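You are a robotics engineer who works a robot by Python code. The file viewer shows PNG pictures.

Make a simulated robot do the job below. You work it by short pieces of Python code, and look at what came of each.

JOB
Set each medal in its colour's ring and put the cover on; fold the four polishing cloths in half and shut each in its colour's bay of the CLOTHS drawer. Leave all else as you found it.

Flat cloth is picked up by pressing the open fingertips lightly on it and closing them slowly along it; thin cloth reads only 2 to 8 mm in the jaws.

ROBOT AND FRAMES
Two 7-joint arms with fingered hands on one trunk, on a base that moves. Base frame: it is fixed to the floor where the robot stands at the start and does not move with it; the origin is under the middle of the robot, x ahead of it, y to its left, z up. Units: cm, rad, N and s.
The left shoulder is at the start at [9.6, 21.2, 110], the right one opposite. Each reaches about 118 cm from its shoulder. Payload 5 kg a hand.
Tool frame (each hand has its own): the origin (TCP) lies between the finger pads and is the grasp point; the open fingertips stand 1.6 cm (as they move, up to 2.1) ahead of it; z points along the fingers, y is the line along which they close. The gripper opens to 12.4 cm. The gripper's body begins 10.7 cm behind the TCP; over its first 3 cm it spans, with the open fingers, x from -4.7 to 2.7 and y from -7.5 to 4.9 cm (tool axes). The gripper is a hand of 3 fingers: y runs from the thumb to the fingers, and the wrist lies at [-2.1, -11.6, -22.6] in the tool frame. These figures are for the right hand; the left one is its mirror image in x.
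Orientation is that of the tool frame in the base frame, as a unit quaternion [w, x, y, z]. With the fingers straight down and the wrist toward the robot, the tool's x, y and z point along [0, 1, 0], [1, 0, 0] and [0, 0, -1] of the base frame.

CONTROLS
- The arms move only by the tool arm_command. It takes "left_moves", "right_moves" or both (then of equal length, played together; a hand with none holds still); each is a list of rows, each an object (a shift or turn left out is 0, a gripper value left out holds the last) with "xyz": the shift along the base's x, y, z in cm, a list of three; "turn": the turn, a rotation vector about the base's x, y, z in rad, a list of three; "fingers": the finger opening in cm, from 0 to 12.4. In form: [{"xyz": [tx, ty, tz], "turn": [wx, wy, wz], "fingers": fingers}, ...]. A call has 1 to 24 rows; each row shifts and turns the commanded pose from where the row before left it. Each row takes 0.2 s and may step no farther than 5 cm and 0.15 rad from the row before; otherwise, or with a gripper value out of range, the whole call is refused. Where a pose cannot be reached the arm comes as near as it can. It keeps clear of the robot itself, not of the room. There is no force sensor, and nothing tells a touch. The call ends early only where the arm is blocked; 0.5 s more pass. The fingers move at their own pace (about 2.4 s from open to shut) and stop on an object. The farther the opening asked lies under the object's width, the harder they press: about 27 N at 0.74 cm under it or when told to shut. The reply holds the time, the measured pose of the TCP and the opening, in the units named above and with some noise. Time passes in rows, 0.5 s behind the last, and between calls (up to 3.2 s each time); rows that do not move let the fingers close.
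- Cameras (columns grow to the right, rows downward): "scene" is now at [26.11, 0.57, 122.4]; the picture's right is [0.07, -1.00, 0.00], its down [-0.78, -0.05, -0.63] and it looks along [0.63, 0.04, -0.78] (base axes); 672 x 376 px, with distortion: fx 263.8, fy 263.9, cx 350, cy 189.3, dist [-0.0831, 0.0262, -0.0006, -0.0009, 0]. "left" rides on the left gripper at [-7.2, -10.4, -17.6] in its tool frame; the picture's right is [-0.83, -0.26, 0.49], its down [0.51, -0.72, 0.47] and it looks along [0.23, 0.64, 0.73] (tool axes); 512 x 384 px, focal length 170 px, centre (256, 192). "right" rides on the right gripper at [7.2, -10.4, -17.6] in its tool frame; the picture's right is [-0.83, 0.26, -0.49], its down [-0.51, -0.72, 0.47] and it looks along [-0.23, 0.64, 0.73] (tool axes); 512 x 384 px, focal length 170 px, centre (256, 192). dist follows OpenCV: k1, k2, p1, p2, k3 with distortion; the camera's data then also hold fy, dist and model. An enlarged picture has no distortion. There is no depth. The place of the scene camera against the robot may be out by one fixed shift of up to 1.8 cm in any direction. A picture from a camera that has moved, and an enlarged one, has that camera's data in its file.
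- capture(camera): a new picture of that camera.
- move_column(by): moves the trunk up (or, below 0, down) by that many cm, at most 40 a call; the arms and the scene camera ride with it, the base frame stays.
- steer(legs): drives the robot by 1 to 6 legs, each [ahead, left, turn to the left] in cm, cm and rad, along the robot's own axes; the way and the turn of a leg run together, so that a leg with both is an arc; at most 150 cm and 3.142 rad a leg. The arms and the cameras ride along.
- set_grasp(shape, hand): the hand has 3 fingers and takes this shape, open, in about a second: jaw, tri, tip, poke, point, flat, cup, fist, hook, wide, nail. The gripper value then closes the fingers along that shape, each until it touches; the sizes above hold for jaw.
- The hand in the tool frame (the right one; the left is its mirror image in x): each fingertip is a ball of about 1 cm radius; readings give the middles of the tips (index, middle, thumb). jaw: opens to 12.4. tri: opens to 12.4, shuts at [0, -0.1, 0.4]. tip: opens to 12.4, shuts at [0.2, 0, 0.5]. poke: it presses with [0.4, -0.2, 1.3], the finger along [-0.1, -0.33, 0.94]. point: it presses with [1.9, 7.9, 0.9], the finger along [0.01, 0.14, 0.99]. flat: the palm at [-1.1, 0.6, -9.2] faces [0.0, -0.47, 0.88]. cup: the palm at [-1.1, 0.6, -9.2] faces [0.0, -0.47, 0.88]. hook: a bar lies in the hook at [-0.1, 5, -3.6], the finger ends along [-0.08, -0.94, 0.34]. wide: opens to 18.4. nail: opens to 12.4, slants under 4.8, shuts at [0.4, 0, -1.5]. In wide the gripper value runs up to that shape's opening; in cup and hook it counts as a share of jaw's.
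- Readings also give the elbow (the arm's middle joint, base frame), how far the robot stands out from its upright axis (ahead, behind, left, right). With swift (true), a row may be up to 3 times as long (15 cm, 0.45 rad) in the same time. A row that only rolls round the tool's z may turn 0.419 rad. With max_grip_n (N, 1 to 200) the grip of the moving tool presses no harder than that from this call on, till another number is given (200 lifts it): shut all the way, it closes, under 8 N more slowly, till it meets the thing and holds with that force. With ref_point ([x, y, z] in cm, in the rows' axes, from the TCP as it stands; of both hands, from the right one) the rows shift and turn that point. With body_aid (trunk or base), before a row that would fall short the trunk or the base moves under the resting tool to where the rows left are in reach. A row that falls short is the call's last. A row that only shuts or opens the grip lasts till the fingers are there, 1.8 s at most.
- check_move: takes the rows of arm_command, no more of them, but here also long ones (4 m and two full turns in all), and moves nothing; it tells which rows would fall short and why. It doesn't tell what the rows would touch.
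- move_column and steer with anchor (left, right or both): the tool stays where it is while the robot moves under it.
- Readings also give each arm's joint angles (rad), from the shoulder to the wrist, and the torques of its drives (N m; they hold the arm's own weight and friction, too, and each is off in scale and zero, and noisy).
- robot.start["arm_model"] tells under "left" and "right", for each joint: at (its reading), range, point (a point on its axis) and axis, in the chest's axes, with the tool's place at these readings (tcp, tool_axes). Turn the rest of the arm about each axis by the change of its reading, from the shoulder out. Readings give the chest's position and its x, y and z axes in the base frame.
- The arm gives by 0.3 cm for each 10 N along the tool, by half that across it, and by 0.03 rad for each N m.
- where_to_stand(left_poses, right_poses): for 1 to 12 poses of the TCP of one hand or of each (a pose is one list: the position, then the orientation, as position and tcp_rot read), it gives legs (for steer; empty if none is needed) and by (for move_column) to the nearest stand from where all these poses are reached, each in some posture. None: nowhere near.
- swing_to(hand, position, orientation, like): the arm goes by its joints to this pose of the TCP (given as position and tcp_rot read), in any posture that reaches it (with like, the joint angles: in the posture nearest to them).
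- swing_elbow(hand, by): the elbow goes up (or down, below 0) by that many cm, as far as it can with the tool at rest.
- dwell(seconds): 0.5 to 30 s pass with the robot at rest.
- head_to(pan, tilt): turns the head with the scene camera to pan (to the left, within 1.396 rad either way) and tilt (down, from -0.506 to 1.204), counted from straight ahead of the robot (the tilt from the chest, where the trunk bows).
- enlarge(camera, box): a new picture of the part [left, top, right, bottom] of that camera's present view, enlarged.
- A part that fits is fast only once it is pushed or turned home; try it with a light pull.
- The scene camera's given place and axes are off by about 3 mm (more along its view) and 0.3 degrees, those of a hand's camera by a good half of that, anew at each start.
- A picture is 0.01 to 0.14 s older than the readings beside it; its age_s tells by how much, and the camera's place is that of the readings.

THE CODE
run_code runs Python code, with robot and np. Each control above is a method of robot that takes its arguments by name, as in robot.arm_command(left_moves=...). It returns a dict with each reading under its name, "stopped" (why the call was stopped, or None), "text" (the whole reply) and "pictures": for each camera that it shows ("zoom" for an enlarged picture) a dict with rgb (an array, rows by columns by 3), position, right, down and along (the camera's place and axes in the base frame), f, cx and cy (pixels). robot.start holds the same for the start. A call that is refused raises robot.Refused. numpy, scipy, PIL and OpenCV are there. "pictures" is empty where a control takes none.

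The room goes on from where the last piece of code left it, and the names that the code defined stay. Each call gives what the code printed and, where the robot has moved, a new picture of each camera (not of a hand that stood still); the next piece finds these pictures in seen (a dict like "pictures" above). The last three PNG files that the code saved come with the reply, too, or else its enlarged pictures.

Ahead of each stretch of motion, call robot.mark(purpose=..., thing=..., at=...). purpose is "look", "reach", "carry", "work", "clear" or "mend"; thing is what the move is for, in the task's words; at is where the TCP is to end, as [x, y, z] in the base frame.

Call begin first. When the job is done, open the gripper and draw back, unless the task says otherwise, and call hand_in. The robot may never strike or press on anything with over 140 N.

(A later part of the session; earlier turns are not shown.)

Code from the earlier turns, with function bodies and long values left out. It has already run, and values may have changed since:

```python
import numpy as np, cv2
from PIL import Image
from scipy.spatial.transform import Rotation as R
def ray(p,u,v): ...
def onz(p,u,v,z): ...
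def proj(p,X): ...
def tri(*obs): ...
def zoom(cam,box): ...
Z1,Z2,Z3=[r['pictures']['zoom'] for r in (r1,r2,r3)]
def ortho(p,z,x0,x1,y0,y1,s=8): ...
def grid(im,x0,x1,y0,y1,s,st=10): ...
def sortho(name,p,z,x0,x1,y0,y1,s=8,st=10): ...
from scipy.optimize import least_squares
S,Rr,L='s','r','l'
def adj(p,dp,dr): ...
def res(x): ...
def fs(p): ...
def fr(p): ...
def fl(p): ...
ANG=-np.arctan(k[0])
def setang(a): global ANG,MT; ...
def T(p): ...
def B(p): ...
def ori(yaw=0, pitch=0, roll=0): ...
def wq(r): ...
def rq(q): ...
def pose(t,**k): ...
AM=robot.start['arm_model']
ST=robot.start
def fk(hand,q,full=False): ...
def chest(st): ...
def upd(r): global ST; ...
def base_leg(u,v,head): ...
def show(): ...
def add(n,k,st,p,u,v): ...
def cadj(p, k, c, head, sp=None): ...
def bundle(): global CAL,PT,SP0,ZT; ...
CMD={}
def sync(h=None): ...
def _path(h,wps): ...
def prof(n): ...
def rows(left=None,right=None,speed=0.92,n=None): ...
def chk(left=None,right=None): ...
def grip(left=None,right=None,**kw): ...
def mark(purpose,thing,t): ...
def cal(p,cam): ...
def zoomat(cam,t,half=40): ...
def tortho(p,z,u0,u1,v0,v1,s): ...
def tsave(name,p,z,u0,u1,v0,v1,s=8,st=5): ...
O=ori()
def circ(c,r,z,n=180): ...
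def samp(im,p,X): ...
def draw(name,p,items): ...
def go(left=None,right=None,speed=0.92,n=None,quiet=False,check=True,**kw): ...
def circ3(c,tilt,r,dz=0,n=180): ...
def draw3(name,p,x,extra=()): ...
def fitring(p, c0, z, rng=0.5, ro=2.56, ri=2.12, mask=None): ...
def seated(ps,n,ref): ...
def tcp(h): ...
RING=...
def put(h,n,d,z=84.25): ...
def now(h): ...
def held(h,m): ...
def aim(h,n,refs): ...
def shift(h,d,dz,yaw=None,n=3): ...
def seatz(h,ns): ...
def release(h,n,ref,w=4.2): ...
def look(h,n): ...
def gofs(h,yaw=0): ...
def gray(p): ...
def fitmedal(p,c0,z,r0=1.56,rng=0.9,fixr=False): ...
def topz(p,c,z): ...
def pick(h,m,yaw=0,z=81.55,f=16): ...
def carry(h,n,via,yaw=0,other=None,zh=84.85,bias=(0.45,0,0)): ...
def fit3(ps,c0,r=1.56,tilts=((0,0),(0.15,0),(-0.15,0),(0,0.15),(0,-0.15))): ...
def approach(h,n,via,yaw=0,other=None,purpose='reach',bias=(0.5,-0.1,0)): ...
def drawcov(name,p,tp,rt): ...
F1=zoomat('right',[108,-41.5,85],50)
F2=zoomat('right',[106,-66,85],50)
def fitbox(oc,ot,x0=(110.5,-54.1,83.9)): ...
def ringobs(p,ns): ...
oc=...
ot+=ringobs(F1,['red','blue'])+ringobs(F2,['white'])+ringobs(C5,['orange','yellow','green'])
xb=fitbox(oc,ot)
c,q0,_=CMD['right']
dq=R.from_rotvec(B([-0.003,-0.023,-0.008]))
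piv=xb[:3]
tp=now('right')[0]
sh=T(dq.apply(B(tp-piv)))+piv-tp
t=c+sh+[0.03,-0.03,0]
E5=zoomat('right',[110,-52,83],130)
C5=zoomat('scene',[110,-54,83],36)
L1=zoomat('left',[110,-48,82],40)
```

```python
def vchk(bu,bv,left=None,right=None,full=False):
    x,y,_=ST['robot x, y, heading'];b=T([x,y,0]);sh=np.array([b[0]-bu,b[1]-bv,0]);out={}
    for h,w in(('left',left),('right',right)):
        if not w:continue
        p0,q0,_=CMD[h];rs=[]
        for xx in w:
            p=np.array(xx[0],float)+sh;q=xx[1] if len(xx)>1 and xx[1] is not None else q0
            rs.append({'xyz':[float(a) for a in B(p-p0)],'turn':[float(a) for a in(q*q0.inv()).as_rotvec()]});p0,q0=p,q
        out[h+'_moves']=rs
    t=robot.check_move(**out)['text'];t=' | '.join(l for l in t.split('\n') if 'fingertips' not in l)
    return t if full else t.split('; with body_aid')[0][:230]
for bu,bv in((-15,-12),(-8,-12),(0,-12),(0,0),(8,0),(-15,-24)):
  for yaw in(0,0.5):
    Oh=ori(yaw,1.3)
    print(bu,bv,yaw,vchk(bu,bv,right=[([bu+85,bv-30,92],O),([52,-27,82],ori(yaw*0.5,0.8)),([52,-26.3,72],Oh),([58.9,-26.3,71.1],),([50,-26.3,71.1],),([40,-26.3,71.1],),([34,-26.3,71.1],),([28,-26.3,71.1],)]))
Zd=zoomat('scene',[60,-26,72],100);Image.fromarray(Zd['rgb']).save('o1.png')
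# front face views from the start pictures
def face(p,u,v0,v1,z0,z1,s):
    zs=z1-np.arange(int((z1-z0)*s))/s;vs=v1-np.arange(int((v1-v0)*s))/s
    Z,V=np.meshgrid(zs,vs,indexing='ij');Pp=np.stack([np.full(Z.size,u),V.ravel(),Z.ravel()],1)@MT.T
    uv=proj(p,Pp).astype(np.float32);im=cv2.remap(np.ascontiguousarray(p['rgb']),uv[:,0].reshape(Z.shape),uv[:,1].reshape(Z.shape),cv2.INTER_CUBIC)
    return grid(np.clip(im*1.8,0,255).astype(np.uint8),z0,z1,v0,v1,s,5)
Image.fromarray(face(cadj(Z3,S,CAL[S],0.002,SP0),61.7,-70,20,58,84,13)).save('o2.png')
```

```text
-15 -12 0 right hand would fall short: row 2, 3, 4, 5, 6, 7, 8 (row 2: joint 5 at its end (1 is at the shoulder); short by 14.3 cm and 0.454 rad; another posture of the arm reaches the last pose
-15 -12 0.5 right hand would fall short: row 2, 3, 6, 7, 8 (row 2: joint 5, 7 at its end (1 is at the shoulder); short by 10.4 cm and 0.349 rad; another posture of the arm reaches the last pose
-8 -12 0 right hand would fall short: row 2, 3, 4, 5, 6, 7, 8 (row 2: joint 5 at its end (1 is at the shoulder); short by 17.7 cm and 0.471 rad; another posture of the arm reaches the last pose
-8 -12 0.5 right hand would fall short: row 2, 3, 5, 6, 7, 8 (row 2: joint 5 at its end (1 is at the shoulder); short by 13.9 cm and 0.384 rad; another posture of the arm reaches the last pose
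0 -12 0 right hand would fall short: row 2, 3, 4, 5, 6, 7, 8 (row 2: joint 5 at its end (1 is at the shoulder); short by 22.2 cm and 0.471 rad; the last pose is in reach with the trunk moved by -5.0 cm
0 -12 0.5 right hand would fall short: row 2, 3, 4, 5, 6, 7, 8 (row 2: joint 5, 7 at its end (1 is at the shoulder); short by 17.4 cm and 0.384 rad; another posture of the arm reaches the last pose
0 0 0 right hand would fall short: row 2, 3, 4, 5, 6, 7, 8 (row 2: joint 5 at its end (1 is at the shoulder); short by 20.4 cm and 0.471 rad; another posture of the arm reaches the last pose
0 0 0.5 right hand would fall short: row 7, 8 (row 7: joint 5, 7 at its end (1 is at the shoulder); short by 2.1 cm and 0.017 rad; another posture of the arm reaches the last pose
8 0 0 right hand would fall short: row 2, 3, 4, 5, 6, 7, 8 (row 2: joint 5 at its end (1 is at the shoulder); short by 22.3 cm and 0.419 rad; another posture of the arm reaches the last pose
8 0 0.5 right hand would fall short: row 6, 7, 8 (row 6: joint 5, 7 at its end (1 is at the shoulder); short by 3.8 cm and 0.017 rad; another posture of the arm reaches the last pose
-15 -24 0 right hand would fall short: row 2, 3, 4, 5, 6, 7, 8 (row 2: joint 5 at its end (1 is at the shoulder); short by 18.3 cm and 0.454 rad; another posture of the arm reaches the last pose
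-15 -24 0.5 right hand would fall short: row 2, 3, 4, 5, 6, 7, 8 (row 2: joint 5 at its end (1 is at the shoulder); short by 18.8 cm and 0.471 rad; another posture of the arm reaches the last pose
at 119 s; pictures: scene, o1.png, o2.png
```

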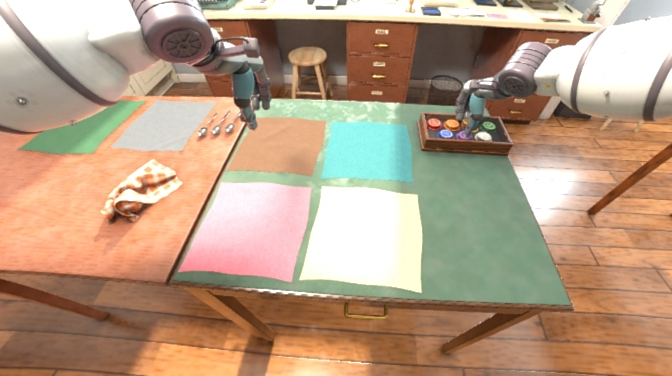

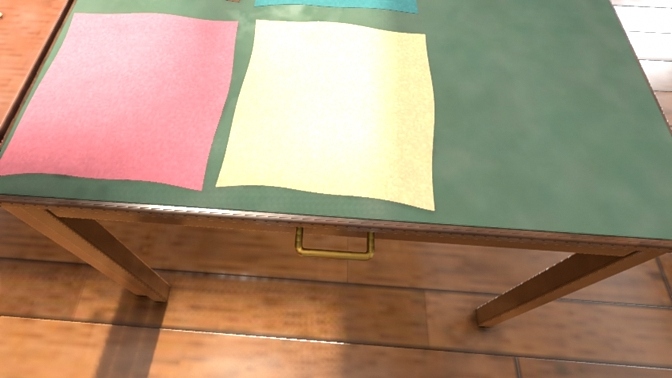

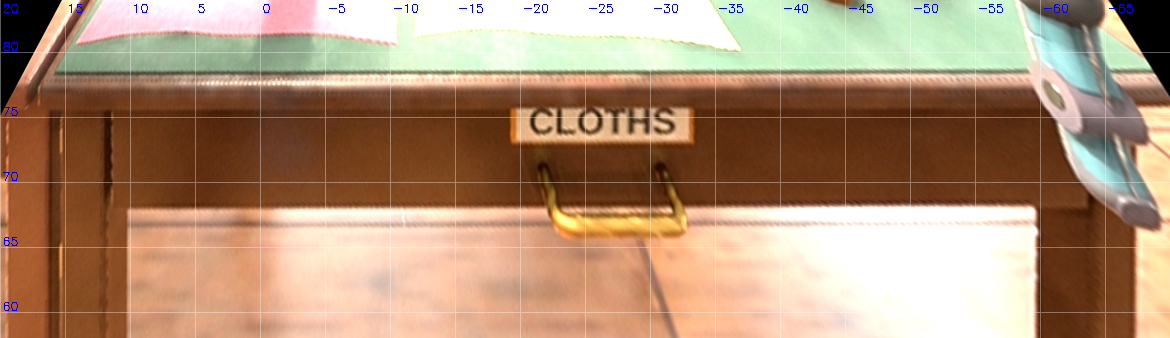

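```python
def chest_at(bu,bv,lift=0):
    # lift relative to the present trunk height (table axes)
    k=lift/11.15;pit=0.507-0.112*k;return np.array([bu+6.2-1.5*k,bv,122.4+lift]),R.from_rotvec([0,pit,0]).as_matrix()
def fkT(h,q,ch):
    p,Ro,pts=fk(h,q,True);return ch[1]@p+ch[0],ch[1]@Ro,pts@ch[1].T+ch[0]
def ik(h,pos,rot,ch,q0,w=0.02):
    Rt=MT.T@rot.as_matrix();rg=np.array(AM[h]['range']);mid=np.array([1.3,0.8,-0.7,1.5,0.6,-0.9,0.6])
    def res(q):
        p,Ro,_=fkT(h,q,ch);return np.r_[p-pos,30*R.from_matrix(Ro@Rt.T).as_rotvec(),w*10*(q-mid)]
    s=least_squares(res,np.clip(q0,rg[:,0]+0.04,rg[:,1]-0.04),bounds=(rg[:,0]+0.03,rg[:,1]-0.03),max_nfev=60)
    return s.x,np.linalg.norm(s.fun[:6]),fkT(h,s.x,ch)[2]
QN=np.array([1.4,0.8,-0.6,1.9,0.8,-1.5,0.8])
def test(h,pos,rot,bu,bv,lift=0,q0=QN):
    q,e,pts=ik(h,np.array(pos,float),rot,chest_at(bu,bv,lift),q0);print(h,pos,'err %.1f'%e,q.round(2),'elb',pts[3].round(0),'wr',pts[5].round(0));return q
for bu,bv,yaw in((-8,-8,0.3),(0,-5,0.5),(5,-2,0.6)):
    print(bu,bv)
    for u in(59,44,29):test('right',[u,-26.3,71.1],ori(yaw,1.3),bu,bv)
def orc(h,tilt=0,lean=0,yaw=0):
    # closing line along v, wrist to own side; tilt: fingertips forward; lean: fingertips toward +v
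    s=1 if h=='right' else -1
    return R.from_rotvec(B([lean,0,0]))*R.from_rotvec(B([0,-tilt,0]))*ori(s*np.pi/2+yaw)
print('cloth picks')
for tilt in(0,0.3,0.5):
    test('left',[112,2,81.6],orc('left',tilt),10,-12);test('right',[112,-25,81.6],orc('right',tilt),10,-12)
test('right',[95,2,81.6],orc('right',0),10,-12);test('left',[95,-25,81.6],orc('left',0),10,-12)
print('bays')
for v in(2,-17,-35,-54):
    for h in('left','right'):test(h,[38,v,71],orc(h,0),10,-12);test(h,[56,v,71],orc(h,0.3),10,-12)
```

```text
-8 -8
right [59, -26.3, 71.1] err 0.0 [ 0.31  0.42 -0.28  1.69  0.36  0.56 -0.02] elb [ -5. -48.  77.] wr [ 36. -36.  66.]
right [44, -26.3, 71.1] err 0.0 [-0.01  0.44 -0.22  1.89  0.33  0.66 -0.07] elb [-18. -49.  82.] wr [ 21. -36.  66.]
right [29, -26.3, 71.1] err 0.0 [ 0.49  1.05 -1.41  1.99 -2.   -1.45  2.32] elb [ -0. -69.  95.] wr [  6. -36.  66.]
0 -5
right [59, -26.3, 71.1] err 0.0 [ 0.22  0.67 -0.37  1.75  0.4   0.72  0.11] elb [  1. -55.  84.] wr [ 38. -40.  66.]
right [44, -26.3, 71.1] err 0.0 [-0.12  0.69 -0.27  1.91  0.36  0.85  0.04] elb [-11. -56.  89.] wr [ 23. -40.  66.]
right [29, -26.3, 71.1] err 0.0 [-0.4   0.76 -0.3   1.96  0.38  1.07 -0.12] elb [-18. -58.  97.] wr [  8. -40.  66.]
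5 -2
right [59, -26.3, 71.1] err 0.0 [ 0.16  0.82 -0.4   1.75  0.42  0.85  0.17] elb [  5. -57.  89.] wr [ 40. -42.  66.]
right [44, -26.3, 71.1] err 0.0 [-0.18  0.86 -0.31  1.89  0.41  1.    0.04] elb [ -5. -59.  94.] wr [ 25. -42.  66.]
right [29, -26.3, 71.1] err 0.0 [-0.28  1.09 -0.65  1.92  0.59  1.33 -0.32] elb [ -2. -65. 102.] wr [ 10. -42.  66.]
cloth picks
left [112, 2, 81.6] err 4.2 [ 1.85  0.1  -0.81  0.16  1.46 -1.37 -1.65] elb [ 65.  11. 113.] wr [109.  13. 105.]
right [112, -25, 81.6] err 4.2 [ 1.85  0.09 -0.8   0.16  1.45 -1.37 -1.64] elb [ 65. -35. 113.] wr [109. -36. 105.]
left [112, 2, 81.6] err 0.0 [ 1.69  0.16 -0.52  0.46  1.19 -1.29 -1.69] elb [ 63.  15. 106.] wr [107.  14. 104.]
right [112, -25, 81.6] err 0.0 [ 1.69  0.15 -0.52  0.47  1.19 -1.29 -1.68] elb [ 63. -39. 106.] wr [107. -37. 104.]
left [112, 2, 81.6] err 0.0 [ 1.54  0.29 -0.63  0.82  1.27 -1.14 -1.63] elb [ 59.  21. 100.] wr [103.  14. 102.]
right [112, -25, 81.6] err 0.0 [ 1.54  0.28 -0.63  0.82  1.26 -1.13 -1.61] elb [ 59. -44. 100.] wr [103. -37. 102.]
right [95, 2, 81.6] err 0.0 [ 1.53  0.06 -0.81  0.99  1.23 -1.37 -0.95] elb [ 60. -33.  99.] wr [ 97. -10. 104.]
left [95, -25, 81.6] err 0.0 [ 1.53  0.07 -0.81  1.    1.24 -1.38 -0.95] elb [60. 10. 98.] wr [ 97. -13. 104.]
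bays
left [38, 2, 71] err 0.7 [ 0.93  1.26 -1.3   2.48  0.99 -0.73 -0.45] elb [ 26.  54. 106.] wr [41. 14. 93.]
left [56, 2, 71] err 0.0 [ 1.09  1.16 -1.25  2.31  0.94 -0.69 -0.55] elb [ 31.  52. 103.] wr [51. 14. 93.]
right [38, 2, 71] err 0.0 [ 1.11  0.5  -1.51  2.34  0.58 -1.17  0.12] elb [ 43. -53.  86.] wr [ 40. -10.  94.]
right [56, 2, 71] err 0.0 [ 1.25  0.51 -1.44  2.16  0.55 -1.04 -0.07] elb [ 48. -54.  90.] wr [ 51. -10.  93.]
left [38, -17, 71] err 0.0 [ 1.06  0.74 -1.45  2.44  0.64 -1.08  0.01] elb [38. 39. 89.] wr [40. -5. 94.]
left [56, -17, 71] err 0.0 [ 1.21  0.72 -1.39  2.25  0.62 -0.96 -0.17] elb [43. 38. 93.] wr [51. -5. 93.]
right [38, -17, 71] err 0.7 [ 0.98  1.01 -1.35  2.48  0.79 -0.92 -0.21] elb [ 32. -72.  96.] wr [ 41. -29.  93.]
right [56, -17, 71] err 0.0 [ 1.16  0.96 -1.32  2.31  0.75 -0.82 -0.33] elb [ 37. -70.  98.] wr [ 51. -29.  93.]
left [38, -35, 71] err 0.0 [ 1.15  0.29 -1.54  2.2   0.56 -1.22  0.19] elb [46. 19. 84.] wr [ 40. -23.  94.]
left [56, -35, 71] err 0.0 [ 1.29  0.32 -1.48  2.03  0.51 -1.09 -0.  ] elb [51. 21. 88.] wr [ 51. -23.  93.]
right [38, -35, 71] err 0.0 [ 0.82  1.49 -1.2   2.45  1.26 -0.58 -0.77] elb [ 21. -81. 115.] wr [ 40. -47.  94.]
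right [56, -35, 71] err 0.0 [ 0.96  1.33 -1.11  2.26  1.24 -0.57 -0.88] elb [ 26. -79. 109.] wr [ 51. -47.  93.]
left [38, -54, 71] err 0.0 [ 1.18 -0.11 -1.57  1.81  0.56 -1.2   0.23] elb [47.  0. 85.] wr [ 40. -42.  94.]
left [56, -54, 71] err 0.0 [ 1.32 -0.08 -1.52  1.65  0.49 -1.09  0.04] elb [53.  2. 89.] wr [ 51. -42.  93.]
right [38, -54, 71] err 0.0 [ 1.27  1.77 -1.65  2.2   2.07 -0.63 -1.72] elb [ 14. -81. 126.] wr [ 40. -66.  94.]
right [56, -54, 71] err 0.0 [ 1.    1.6  -1.2   2.04  2.13 -0.52 -1.82] elb [ 20. -81. 120.] wr [ 51. -66.  93.]
at 119 s; pictures: none, as the robot has not moved
```

```python
for bu,bv in((5,-50),(-5,-45),(-12,-35),(-15,-26)):
  for yaw in(0,-0.3):
    Oh=ori(yaw,1.45)
    print(bu,bv,yaw,vchk(bu,bv,left=[([bu+65,bv+24,98],O),([50,-25,84],ori(yaw*0.5,0.6)),([52,-25,72],Oh),([58.9,-26.3,71.1],),([50,-26.3,71.1],),([40,-26.3,71.1],),([34,-26.3,71.1],),([28,-26.3,71.1],),([22,-26.3,75],),([30,-20,90],ori(-0.3,0.6)),([bu+60,bv+24,98],O)]))
for bu,bv,yaw in((5,0,0.3),(0,-2,0.3),(8,2,0.3)):
    print(bu,bv)
    for u in(59,44,29):test('right',[u,-26.3,71.1],ori(yaw,1.45),bu,bv,q0=np.array([0.2,0.7,-0.4,1.8,0.4,0.7,0.1]))
x,y,_=ST['robot x, y, heading'];b=T([x,y,0])
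for bu,bv in((5,0),(0,-2),(8,2)):
    sh=np.array([b[0]-bu,b[1]-bv,0])
    print(bu,bv,robot.where_to_stand(right_poses=[pose(np.array([u,-26.3,71.1])+sh,yaw=0.3,pitch=1.45) for u in(59,44,35,28)])['text'])
```

```text
5 -50 0 left hand would fall short: row 2, 3, 4, 5, 6, 7, 8, 9, 10, 11 (row 2: joint 4 at its end (1 is at the shoulder); short by 15.9 cm and 0.401 rad; another posture of the arm reaches the last pose
5 -50 -0.3 left hand would fall short: row 2, 3, 4, 5, 6, 7, 8, 9, 10, 11 (row 2: joint 4 at its end (1 is at the shoulder); short by 15.5 cm and 0.384 rad; another posture of the arm reaches the last pose
-5 -45 0 left hand would fall short: row 2, 10, 11 (row 2: joint 4 at its end (1 is at the shoulder); short by 5.5 cm and 0.192 rad; another posture of the arm reaches the last pose
-5 -45 -0.3 left hand would fall short: row 10, 11 (row 10: joint 4 at its end (1 is at the shoulder); short by 7.5 cm and 0.349 rad; another posture of the arm reaches the last pose
-12 -35 0 left hand would fall short: row 10, 11 (row 10: joint 4 at its end (1 is at the shoulder); short by 8.0 cm and 0.384 rad; another posture of the arm reaches the last pose
-12 -35 -0.3 left hand would fall short: row 10, 11 (row 10: joint 4 at its end (1 is at the shoulder); short by 7.9 cm and 0.367 rad; another posture of the arm reaches the last pose
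-15 -26 0 left hand would fall short: row 10, 11 (row 10: joint 4 at its end (1 is at the shoulder); short by 6.8 cm and 0.332 rad; another posture of the arm reaches the last pose
-15 -26 -0.3 left hand would fall short: row 10, 11 (row 10: joint 4 at its end (1 is at the shoulder); short by 7.0 cm and 0.314 rad; another posture of the arm reaches the last pose
5 0
right [59, -26.3, 71.1] err 0.0 [ 0.07  0.53 -0.2   1.73  0.38  0.92  0.03] elb [ -2. -45.  82.] wr [ 37. -35.  62.]
right [44, -26.3, 71.1] err 0.0 [-0.24  0.53 -0.14  1.84  0.33  1.08 -0.  ] elb [-13. -45.  88.] wr [ 22. -35.  62.]
right [29, -26.3, 71.1] err 0.0 [-0.49  0.54 -0.14  1.85  0.29  1.32 -0.06] elb [-20. -45.  96.] wr [  7. -35.  62.]
0 -2
right [59, -26.3, 71.1] err 0.0 [ 0.18  0.51 -0.25  1.68  0.38  0.87  0.01] elb [ -2. -46.  80.] wr [ 37. -35.  62.]
right [44, -26.3, 71.1] err 0.0 [-0.13  0.52 -0.19  1.83  0.34  1.   -0.02] elb [-14. -46.  86.] wr [ 22. -35.  62.]
right [29, -26.3, 71.1] err 0.0 [-0.41  0.53 -0.18  1.87  0.3   1.22 -0.08] elb [-23. -47.  93.] wr [  7. -35.  62.]
8 2
right [59, -26.3, 71.1] err 0.0 [-0.    0.55 -0.16  1.74  0.37  0.96  0.05] elb [ -1. -44.  84.] wr [ 37. -35.  62.]
right [44, -26.3, 71.1] err 0.0 [-0.3   0.54 -0.1   1.84  0.32  1.13  0.03] elb [-11. -43.  90.] wr [ 22. -35.  62.]
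right [29, -26.3, 71.1] err 0.0 [-0.55  0.54 -0.11  1.83  0.28  1.38 -0.03] elb [-18. -43.  98.] wr [  7. -35.  62.]
5 0 legs: []
by: 0.0
0 -2 legs: []
by: 0.0
8 2 legs: []
by: 0.0
at 119 s; pictures: scene
```

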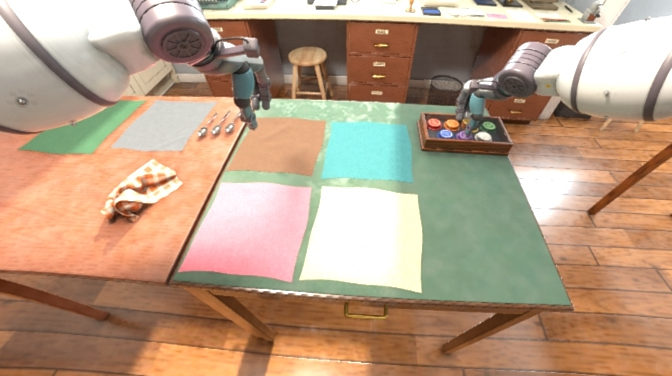

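```python
def handpts(h,q,ch):
    p,Ro,pts=fkT(h,q,ch);s=1 if h=='right' else -1
    loc=np.array([[0,0,2],[0,5,1],[0,-5,1],[0,7,-6],[0,-8,-8],[s*9,-12,-18],[s*9,-10,-15],[-s*5,-7,-11],[s*3,5,-11]])
    return p,np.vstack([p+loc@Ro.T]),pts
def tabdist(P):
    du=np.maximum(60.2-P[:,0],0);dz=np.maximum(np.maximum(P[:,2]-80,68-P[:,2]),0);return np.hypot(du,dz)
def simswing(h,qa,qb,ch):
    pa=fkT(h,qa,ch)[0];pb=fkT(h,qb,ch)[0];out=[]
    for t in np.linspace(0,1,11):
        q=qa+(qb-qa)*t;p,P,pts=handpts(h,q,ch);d=pb-pa;k=np.clip((p-pa)@d/(d@d),0,1)
        out.append((p.round(0).tolist(),round(float(tabdist(P).min()),0),round(float(tabdist(pts[3:]).min()),0),round(float(np.linalg.norm(p-pa-k*d)),0)))
    for o in out:print('  ',o)
ch=chest_at(5,0);qc=np.array(ST['right_joint angles']);print(qc)
for st in([70,-25,100],[62,-30,98]):
    qa,e,_=ik('right',np.array(st,float),ori(0.08),ch,qc,w=0.0005)
    for en,pit in(([50,-29,72.5],1.45),):
        qb,e2,_=ik('right',np.array(en,float),ori(0.3,pit),ch,np.array([0,0.6,-0.2,1.8,0.4,0.9,0.05]));print(st,en,e,e2,qa.round(2),qb.round(2));simswing('right',qa,qb,ch)
print(vchk(5,0,right=[([94.8,-29.6,90],),([80,-28,98],),([70,-25,100],),([62,-30,98],)]))
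# rows round the other side of the wrist singularity
for ym in(-0.6,-1.0):
  print(ym,vchk(5,0,right=[([94.8,-29.6,90],),([80,-35,96],ori(ym*0.5,0.2)),([62,-45,90],ori(ym,0.6)),([50,-42,78],ori(ym*0.6,1.3)),([50,-29,72],ori(0.3,1.45)),([58.9,-26.3,71.1],),([44,-26.3,71.1],),([29,-26.3,71.1],)]))
```

```text
[ 2.218  0.822 -2.068  1.501 -1.997  0.677 -2.231]
[70, -25, 100] [50, -29, 72.5] 0.00010245060236307962 0.0031445797041977355 [ 2.21  1.2  -1.69  2.25 -2.09  1.2  -2.06] [-0.15  0.54 -0.1   1.83  0.34  1.    0.06]
   ([70.0, -25.0, 100.0], 18.0, 38.0, 0.0)
   ([65.0, -17.0, 95.0], 12.0, 33.0, 9.0)
   ([60.0, -10.0, 92.0], 8.0, 28.0, 17.0)
   ([56.0, -4.0, 91.0], 7.0, 23.0, 23.0)
   ([54.0, 0.0, 92.0], 6.0, 19.0, 28.0)
   ([54.0, 2.0, 94.0], 6.0, 14.0, 30.0)
   ([55.0, 1.0, 93.0], 3.0, 8.0, 29.0)
   ([56.0, -3.0, 91.0], 1.0, 7.0, 24.0)
   ([57.0, -9.0, 87.0], 4.0, 12.0, 18.0)
   ([56.0, -18.0, 80.0], 2.0, 18.0, 10.0)
   ([50.0, -29.0, 72.0], 8.0, 28.0, 0.0)
[62, -30, 98] [50, -29, 72.5] 0.00010623671618492142 0.0031445797041977355 [ 2.29  1.42 -1.82  2.42 -2.13  1.15 -2.1 ] [-0.15  0.54 -0.1   1.83  0.34  1.    0.06]
   ([62.0, -30.0, 98.0], 16.0, 37.0, 0.0)
   ([59.0, -23.0, 94.0], 11.0, 33.0, 7.0)
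   ([55.0, -16.0, 91.0], 8.0, 28.0, 14.0)
   ([52.0, -9.0, 91.0], 7.0, 24.0, 21.0)
   ([50.0, -4.0, 92.0], 7.0, 20.0, 27.0)
   ([50.0, -1.0, 93.0], 8.0, 16.0, 30.0)
   ([52.0, -0.0, 94.0], 5.0, 11.0, 30.0)
   ([55.0, -3.0, 92.0], 2.0, 8.0, 27.0)
   ([56.0, -9.0, 88.0], 5.0, 12.0, 21.0)
   ([55.0, -18.0, 81.0], 3.0, 18.0, 12.0)
   ([50.0, -29.0, 72.0], 8.0, 28.0, 0.0)
every row is in reach
-0.6 right hand would fall short: row 3, 4, 5, 6, 7, 8 (row 3: joint 3, 5 at its end (1 is at the shoulder); short by 10.6 cm and 0.244 rad; another posture of the arm reaches the last pose
-1.0 right hand would fall short: row 4, 5, 6, 7, 8 (row 4: joint 3, 5, 6 at its end (1 is at the shoulder); short by 16.1 cm and 0.768 rad; another posture of the arm reaches the last pose
at 119 s; pictures: scene
```

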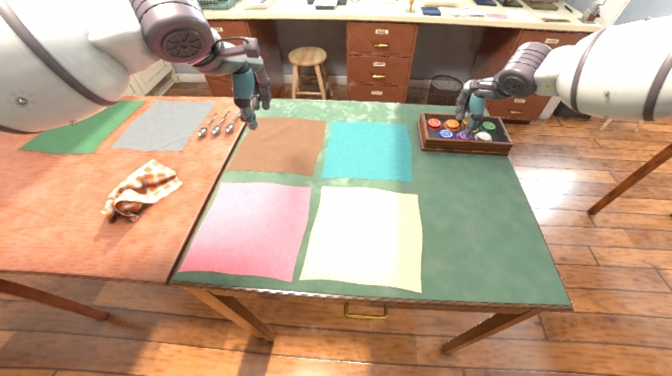

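```python
import os,glob,json
fs_=sorted(glob.glob('*.png'),key=os.path.getmtime);print(len(fs_),[f for f in fs_ if 'right' in f][-25:])
im=Image.open([f for f in fs_ if 'right' in f][-1]);print(im.info)
```

```text
3 []
Traceback (most recent call last):
  File "code82", line 4, in <module>
    im=Image.open([f for f in fs_ if 'right' in f][-1]);print(im.info)
                  ~~~~~~~~~~~~~~~~~~~~~~~~~~~~~~~~^^^^
IndexError: list index out of range
at 119 s; pictures: none, as the robot has not moved
```

```python
print(os.getcwd(),os.listdir('.'))
for k,v in list(globals().items()):
    if isinstance(v,dict) and 'rgb' in v: print(k,T(v['position']).round(0),T(v['along']).round(2),round(v['f']))
```

```text
/workdir/runs/start0 ['o3.png', 'now.json', '.link', '.new', '.mark', '.shown', 'o1.png', 'printed.txt', 'o2.png', 'pics']
Z1 [ 24.  -9. 122.] [ 0.6  -0.19 -0.78] 768
Z2 [ 24.  -9. 122.] [ 0.6  -0.19 -0.78] 709
Z3 [ 24.  -9. 122.] [ 0.6  -0.19 -0.78] 472
Z4 [ 68.  -4. 107.] [ 0.68 -0.02 -0.73] 545
Z5 [ 46. -34. 109.] [ 0.51 -0.45 -0.73] 436
Z6 [ 46. -34. 109.] [ 0.51 -0.45 -0.73] 485
A1 [ 24.  -9. 122.] [ 0.6  -0.19 -0.78] 1451
A2 [ 24.  -9. 122.] [ 0.6  -0.19 -0.78] 1487
A3 [ 46. -34. 109.] [ 0.51 -0.45 -0.73] 1022
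A4 [ 24.  -9. 122.] [ 0.6  -0.19 -0.78] 1449
A5 [ 24.  -9. 122.] [ 0.6  -0.19 -0.78] 1462
A6 [ 24.  -9. 122.] [ 0.6  -0.19 -0.78] 1568
A7 [ 46. -34. 109.] [ 0.51 -0.45 -0.73] 1022
A8 [ 46. -34. 109.] [ 0.51 -0.45 -0.73] 1022
A9 [ 68.  -4. 107.] [ 0.68 -0.02 -0.73] 758
s0 [ 25. -10. 121.] [ 0.6  -0.2  -0.78] 264
Zd [ 44. -24. 134.] [ 0.63  0.04 -0.78] 465
p [110. -27. 100.] [ 0.64 -0.23 -0.73] 1022
B1 [ 44. -24. 135.] [ 0.63  0.04 -0.78] 1291
B2 [ 86.  -2. 119.] [ 0.64  0.23 -0.73] 511
B3 [ 76. -39. 121.] [ 0.64 -0.23 -0.73] 582
B4 [ 44. -24. 135.] [ 0.63  0.04 -0.78] 1495
B5 [ 44. -24. 135.] [ 0.63  0.04 -0.78] 675
B6 [ 76. -39. 121.] [ 0.64 -0.23 -0.73] 327
C1 [ 97. -61. 102.] [ 0.64  0.23 -0.73] 1022
C2 [ 97. -61. 102.] [ 0.64  0.23 -0.73] 727
C3 [111.  -4. 104.] [ 0.64  0.24 -0.73] 1022
C4 [111.  -4. 104.] [ 0.64  0.24 -0.73] 1022
C5 [ 44. -24. 134.] [ 0.63  0.04 -0.78] 1305
D1 [ 64. -40. 111.] [ 0.64 -0.22 -0.73] 1014
D2 [ 64. -40. 111.] [ 0.64 -0.22 -0.73] 593
q [ 94. -42. 105.] [-0.14 -0.67 -0.73] 1014
qq [ 99. -57. 102.] [ 0.65  0.24 -0.73] 909
pr [ 64. -40. 111.] [ 0.64 -0.22 -0.73] 170
E1 [ 44. -24. 134.] [ 0.63  0.04 -0.78] 893
E2 [101. -58. 102.] [ 0.68 -0.06 -0.73] 408
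E3 [ 44. -24. 134.] [ 0.63  0.04 -0.78] 2925
E4 [ 94. -42. 103.] [-0.15 -0.67 -0.73] 1022
E5 [ 99. -47. 104.] [ 0.68 -0.19 -0.71] 251
F1 [ 99. -48. 107.] [ 0.66 -0.17 -0.73] 654
F2 [ 99. -48. 107.] [ 0.66 -0.17 -0.73] 651
L1 [ 81.  -7. 117.] [ 0.65  0.24 -0.73] 815
at 119 s; pictures: none, as the robot has not moved
```

```python
fl_=sorted(os.listdir('pics'));print(len(fl_),fl_[-12:])
im=Image.open('pics/'+[f for f in fl_ if f.endswith('png')][-1]);print(im.info)
```

```text
1290 ['701_left.json', '701_left.png', '701_right.json', '701_right.png', '701_scene.json', '701_scene.png', '705_left.json', '705_left.png', '705_right.json', '705_right.png', '705_scene.json', '705_scene.png']
{}
at 119 s; pictures: none, as the robot has not moved
```

```python
got={}
for f in fl_:
    if f.endswith('right.json'):
        j=json.load(open('pics/'+f))
        try:
            a=T(j['along'])
        except Exception: print(j);break
        if a[1]<-0.6:got[tuple(T(j['position']).round(1))]=(f,j)
print([(k,v[0]) for k,v in got.items()])
ims=[]
for k,(f,j) in got.items():
    im=np.array(Image.open('pics/'+f[:-4]+'png').convert('RGB'));ims.append(np.array(Image.fromarray(np.clip(im[240:384,330:470]*2.0,0,255).astype(np.uint8)).resize((420,432),Image.BICUBIC)))
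Image.fromarray(np.hstack(ims)).save('o1.png')
```

```text
[((np.float64(94.0), np.float64(-42.0), np.float64(104.7)), '628_right.json'), ((np.float64(93.9), np.float64(-42.1), np.float64(102.8)), '638_right.json'), ((np.float64(94.4), np.float64(-42.2), np.float64(108.6)), '643_right.json')]
at 119 s; pictures: o1.png
```

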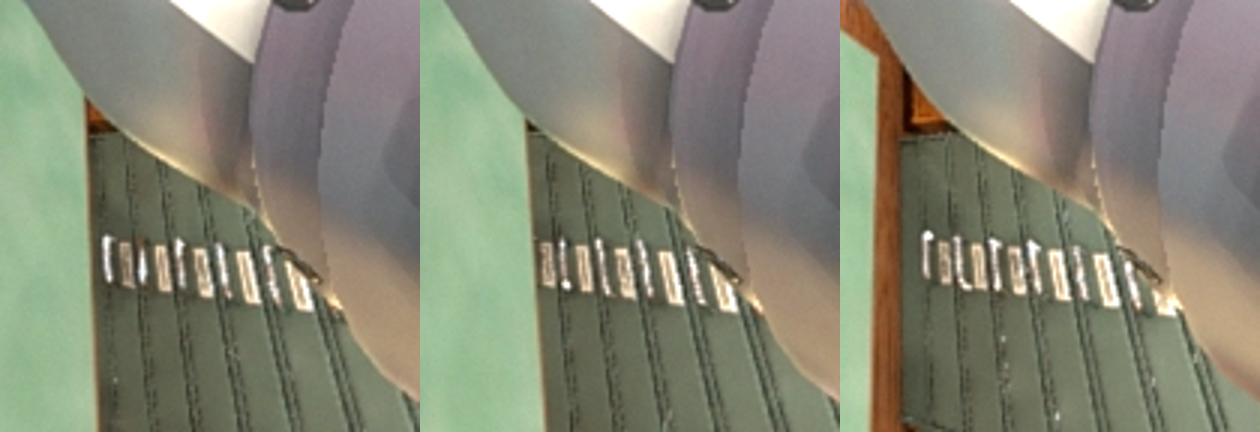

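```python
js=[v[1] for v in got.values()]
ps=[{k:(np.array(v) if isinstance(v,list) else v) for k,v in j.items()} for j in js]
cv=lambda x,y:(330+x/3-0.33,240+y/3-0.33)
for a,b in(((204,268),(177,266)),((251,277),(220,274)),((165,265),(139,263))):
    X,e=tri((ps[1],*cv(*a)),(ps[2],*cv(*b)));print(T(X).round(0),e)
for xy in((65,138),(65,422)):print('if floor',T(onz(ps[2],*cv(*xy),0)).round(0))
Pw=[]
for xy in((0,240),(0,330),(0,383),(120,383)):print(xy,T(onz(ps[2],*xy,0)).round(0))
```

```text
[-43. -89.  28.] [0.15, 0.15]
[-42. -88.  37.] [0.19, 0.19]
[-34. -86.  26.] [0.15, 0.15]
if floor [ -45. -120.    0.]
if floor [-44. -59.  -0.]
(0, 240) [153. -38.   0.]
(0, 330) [127. -19.   0.]
(0, 383) [115.  -9.   0.]
(120, 383) [ 82. -19.   0.]
at 119 s; pictures: none, as the robot has not moved
```

```python
for bu,bv in((0,-46),(0,-42),(-3,-38),(3,-48)):
  for yaw in(-0.2,-0.35):
    Oh=ori(yaw,1.45)
    print(bu,bv,yaw,vchk(bu,bv,left=[([bu+71,bv+24,99.8],O),([68,-21,96],ori(yaw*0.5,0.6)),([56,-23,87],ori(yaw,1.25)),([52,-24.5,74],Oh),([58.9,-26.3,71.1],),([50,-26.3,71.1],),([40,-26.3,71.1],),([34,-26.3,71.1],),([28,-26.3,71.1],),([24,-25,71.1],)]))
```

```text
0 -46 -0.2 every row is in reach
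0 -46 -0.35 every row is in reach
0 -42 -0.2 left hand would fall short: row 10 (row 10: the arm would meet the robot's body; short by 4.1 cm and 0.0 rad; the last pose is in reach with the trunk moved by -15.0 cm
0 -42 -0.35 every row is in reach
-3 -38 -0.2 left hand would fall short: row 10 (row 10: the arm would meet the robot's body; short by 2.2 cm and 0.0 rad; the last pose is in reach with the trunk moved by -15.0 cm
-3 -38 -0.35 left hand would fall short: row 10 (row 10: the arm would meet the robot's body; short by 0.8 cm and 0.0 rad; the last pose is in reach with the trunk moved by -10.0 cm
3 -48 -0.2 every row is in reach
3 -48 -0.35 every row is in reach
at 119 s; pictures: scene
```

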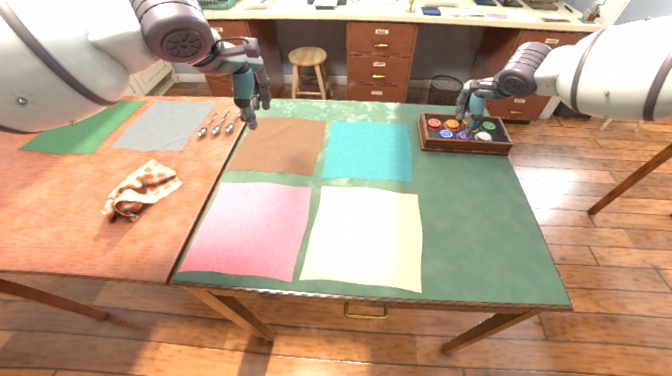

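```python
c=CMD['right'][0];mark('clear','cover',[104,-48,98])
go(right=[(c+[0,0,4],None,4.6),([104,-48,98],O,5)])
C5=zoomat('scene',[110,-54,83],36);Image.fromarray(C5['rgb']).save('o1.png')
mark('reach','CLOTHS drawer handle',[58.9,-26.3,71.1])
upd(robot.steer(legs=[base_leg(1,-46,ANG)]));upd(robot.head_to(pan=0.1,tilt=1.15));sync();show()
```

```text
right 6 rows -> [103.82 -47.71  97.93] err [-0.18  0.29 -0.07] [-0.004 -0.005  0.001] w 4.71 elb [ 61. -80. 131.]
left T [ 72.46 -22.64  99.78] rot [ 0.002 -0.003 -0.012] w 4.89 elb [ 35.  15. 117.] q [1.873, 1.07, -1.302, 2.105, 0.977, -1.353, 1.037]
right T [ 84.23 -70.31  97.87] rot [-0.001 -0.006 -0.004] w 4.71 elb [  41. -102.  131.] q [2.405, 0.866, -2.035, 1.775, -1.997, 0.948, -2.04]
base [  1.16 -46.49] -0.003 chest [  7.3 -46.2 122.3] t 125.0
at 125 s; pictures: scene, right, left, o1.png
```

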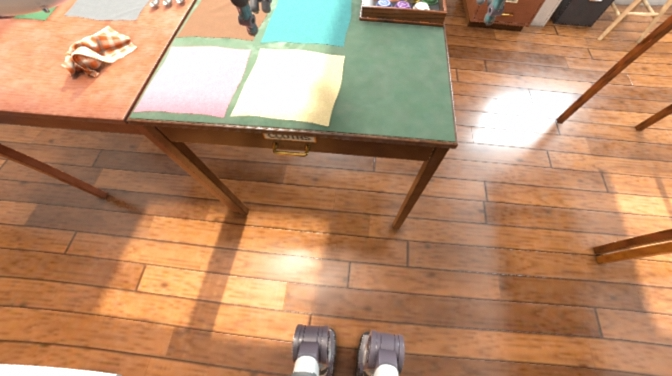

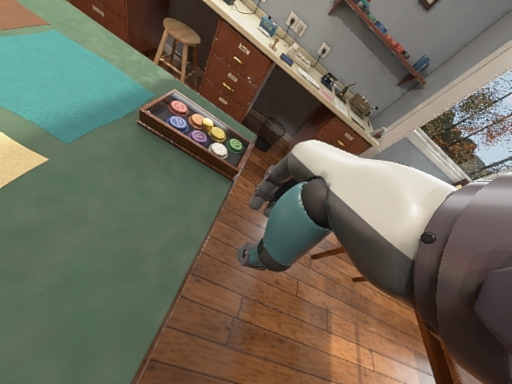

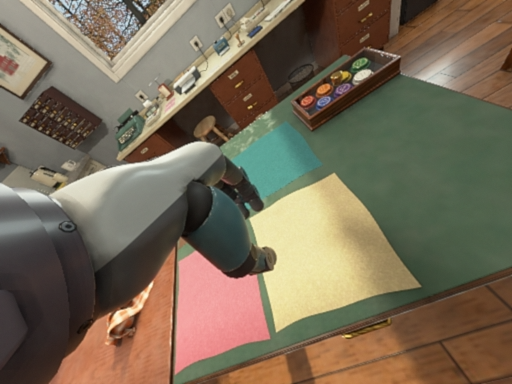

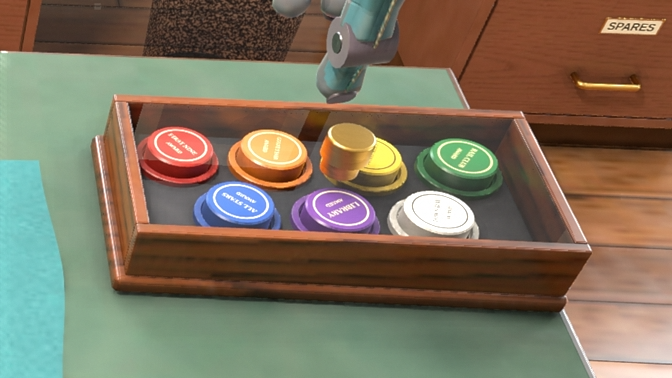

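```python
Oh=ori(-0.22,1.47)
W=[([68,-21.5,96],ori(-0.1,0.6),4.5),([56,-23,87],ori(-0.22,1.25),4),([52.5,-25,74],Oh,3.6),([54.5,-25.6,71.2],Oh,3.6)]
out,end=rows(left=W);p_,q_=CMD['left'][0].copy(),CMD['left'][1];mn=[]
loc=np.array([[0,0,2],[0,4,1.5],[0,-4,1.5],[0,7,-6],[0,-8,-8],[-9,-12,-18],[-9,-10,-15],[5,-7,-11],[-3,5,-11],[2,-18,-24]])
for r_ in out['left_moves']:
    p_=p_+T(r_['xyz']);q_=R.from_rotvec(r_['turn'])*q_;mn.append(tabdist(p_+np.array([T(a) for a in q_.apply(loc)])).min())
print(np.round(mn,0))
if min(mn)>3:
    go(left=W);show();print(now('left')[0],ST['left_fingertips'])
    H1=zoomat('left',[59.5,-26.3,71.1],60);H2=zoomat('scene',[59,-26.3,71.1],32)
    Image.fromarray(H1['rgb']).resize((1024,768),Image.BICUBIC).save('o1.png');Image.fromarray(H2['rgb']).save('o2.png')
```

```text
[18. 17. 16. 14. 13. 11. 10.  8.  6.  5.  5.  5.  6.  5.  4.]
left 15 rows -> [ 54.68 -25.36  71.13] err [ 0.18  0.24 -0.07] [ 0.002 -0.001 -0.001] w 3.68 elb [21. 12. 93.]
left T [ 54.68 -25.36  71.13] rot [-0.161 -1.464 -0.181] w 3.68 elb [21. 12. 93.] q [0.904, 0.946, -1.606, 1.765, -1.82, -1.578, 2.416]
right T [ 84.22 -70.31  97.87] rot [-0.001 -0.006 -0.004] w 4.71 elb [  41. -102.  131.] q [2.405, 0.866, -2.035, 1.775, -1.997, 0.948, -2.04]
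base [  1.16 -46.49] -0.003 chest [  7.3 -46.2 122.3] t 129.0
[ 54.65469051 -25.43605032  71.18200758] [[-0.82, 2.77, 0.49], [1.64, 2.74, 0.49], [-0.11, -2.86, 0.41]]
at 129 s; pictures: scene, left, o1.png, o2.png
```

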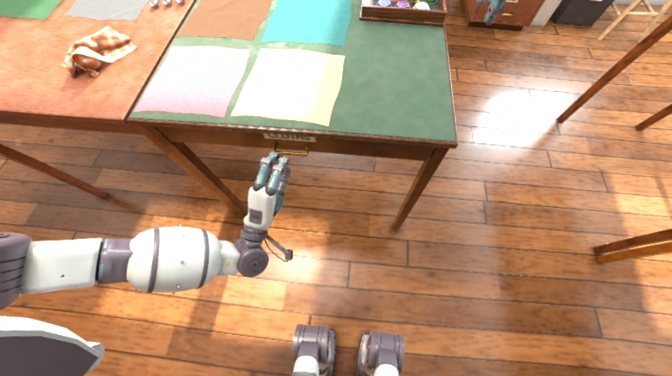

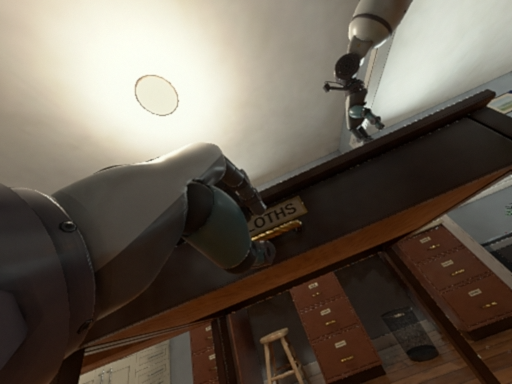

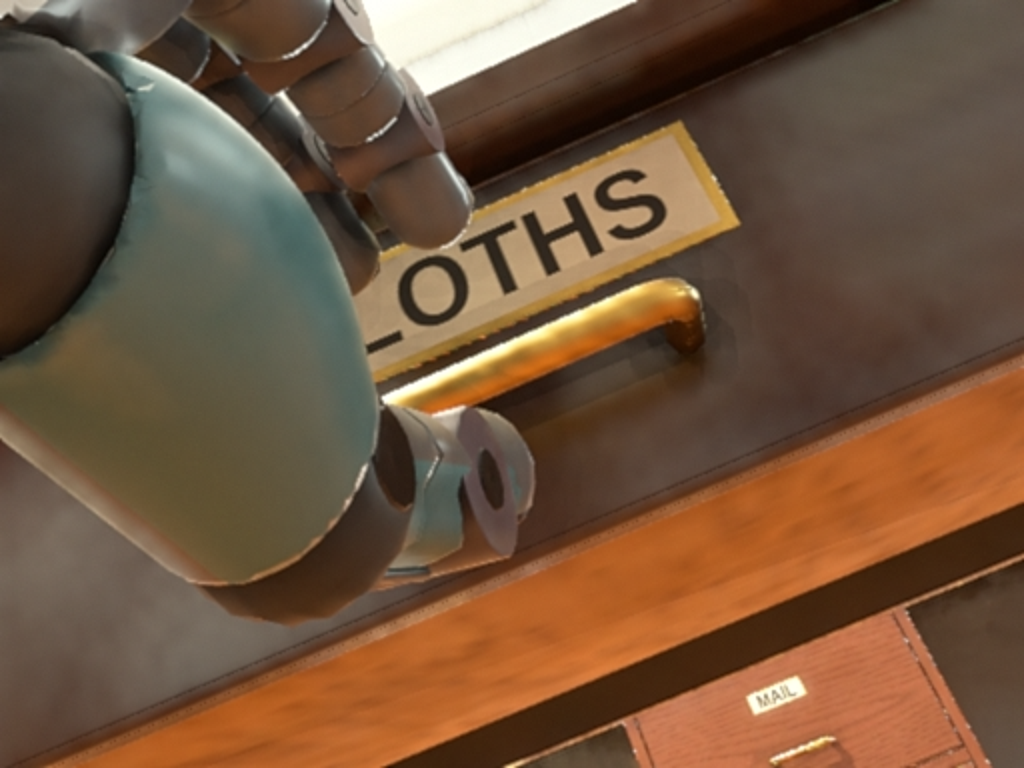

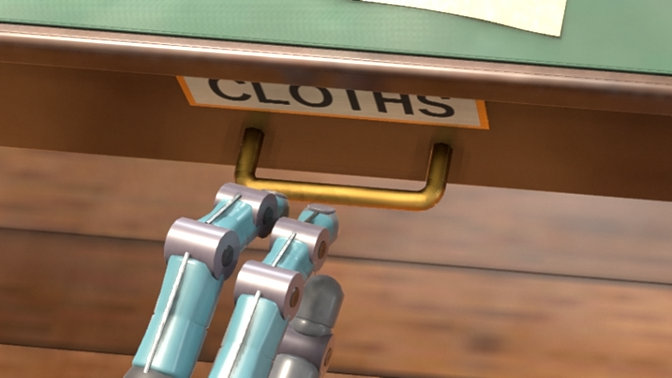

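```python
for nm,a,b in(('label corner',(741/2,225/2),(489,129)),('bend',(680/2,298/2),(432,199)),('post',(686/2,338/2),(442,151))):
    X,e=tri((H1,*a),(H2,*b));print(nm,T(X).round(2),e)
print(T(onz(H2,246,183,71.2)).round(2),T(onz(H2,340,193,71.2)).round(2))
```

```text
label corner [ 61.69 -33.03  73.24] [0.07, 0.07]
bend [ 58.95 -30.55  71.17] [0.04, 0.04]
post [ 61.64 -30.53  71.14] [0.09, 0.09]
[ 58.97 -21.8   71.2 ] [ 58.84 -26.28  71.2 ]
at 129 s; pictures: none, as the robot has not moved
```

```python
d=np.array([58.95,-26.35,71.15])-now('left')[0]
go(left=[(CMD['left'][0]+d,None,2.6)],n=4)
grip(left=0,max_grip_n=35)
print(now('left')[0],ST['left_joint torques'])
H1=zoomat('left',[59.5,-26.3,71.1],40);H2=zoomat('scene',[59,-26.3,71.1],32)
print(vchk(1.16,-46.49,left=[([50,-26.3,71.1],),([40,-26.3,71.1],),([34,-26.3,71.1],),([28,-26.3,71.1],),([22,-26.3,71.1],)]))
```

```text
left 4 rows -> [ 58.81 -26.33  71.26] err [0.02 0.18 0.09] [ 0.002 -0.001 -0.001] w 2.54 elb [23. 11. 92.]
left w 0.07 [[-0.46, 0.47, 0.45], [1.57, 0.25, 0.11], [0.18, -0.76, 0.2]] [ 58.94 -26.45  71.13]
[ 58.86849075 -26.44796407  71.1662109 ] [25.69, 20.33, 9.06, 8.28, -1.6, -2.62, 0.25]
every row is in reach
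at 132 s; pictures: scene, left, 736_zoom.png, 738_zoom.png
```

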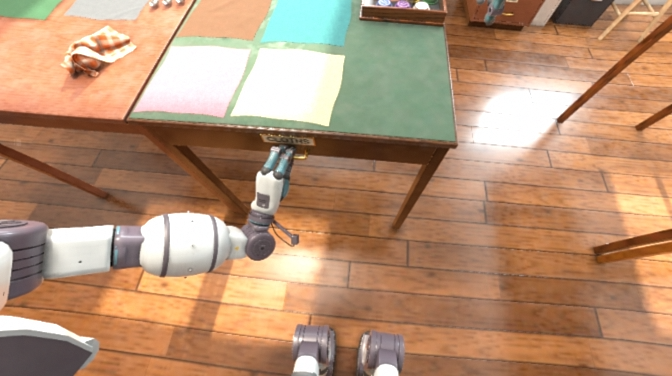

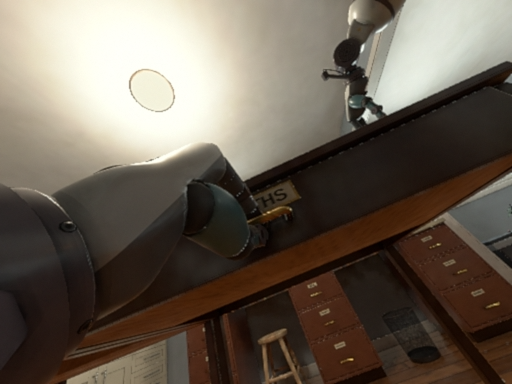

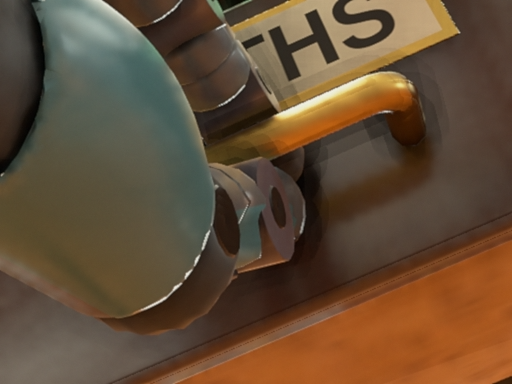

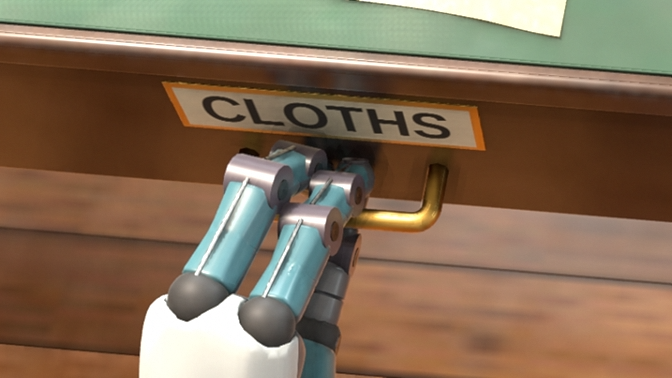

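```python
c=CMD['left'][0];mark('work','CLOTHS drawer',c+[-22,0,0])
go(left=[(c+[-22,0,0],)],speed=0.5)
print(now('left')[0],ST['left_joint torques'],ST['left_fingertips'])
H2=zoomat('scene',[48,-26.3,72],100);tsave('o1.png',H2,69,28,70,-70,18,11,5);Image.fromarray(H2['rgb']).resize((1344,756),Image.BICUBIC).save('o2.png')
```

```text
left 11 rows -> [ 37.01 -26.42  71.12] err [ 0.22  0.1  -0.05] [ 0.    -0.004  0.002] w 0.0 elb [15. 13. 93.]
[ 36.97351252 -26.3971177   71.14756892] [14.07, 19.42, 2.24, 12.71, -3.62, -2.08, 0.46] [[-0.89, 0.3, 0.4], [1.46, -0.03, 0.1], [0.11, -0.75, 0.21]]
at 135 s; pictures: scene, left, o1.png, o2.png
```

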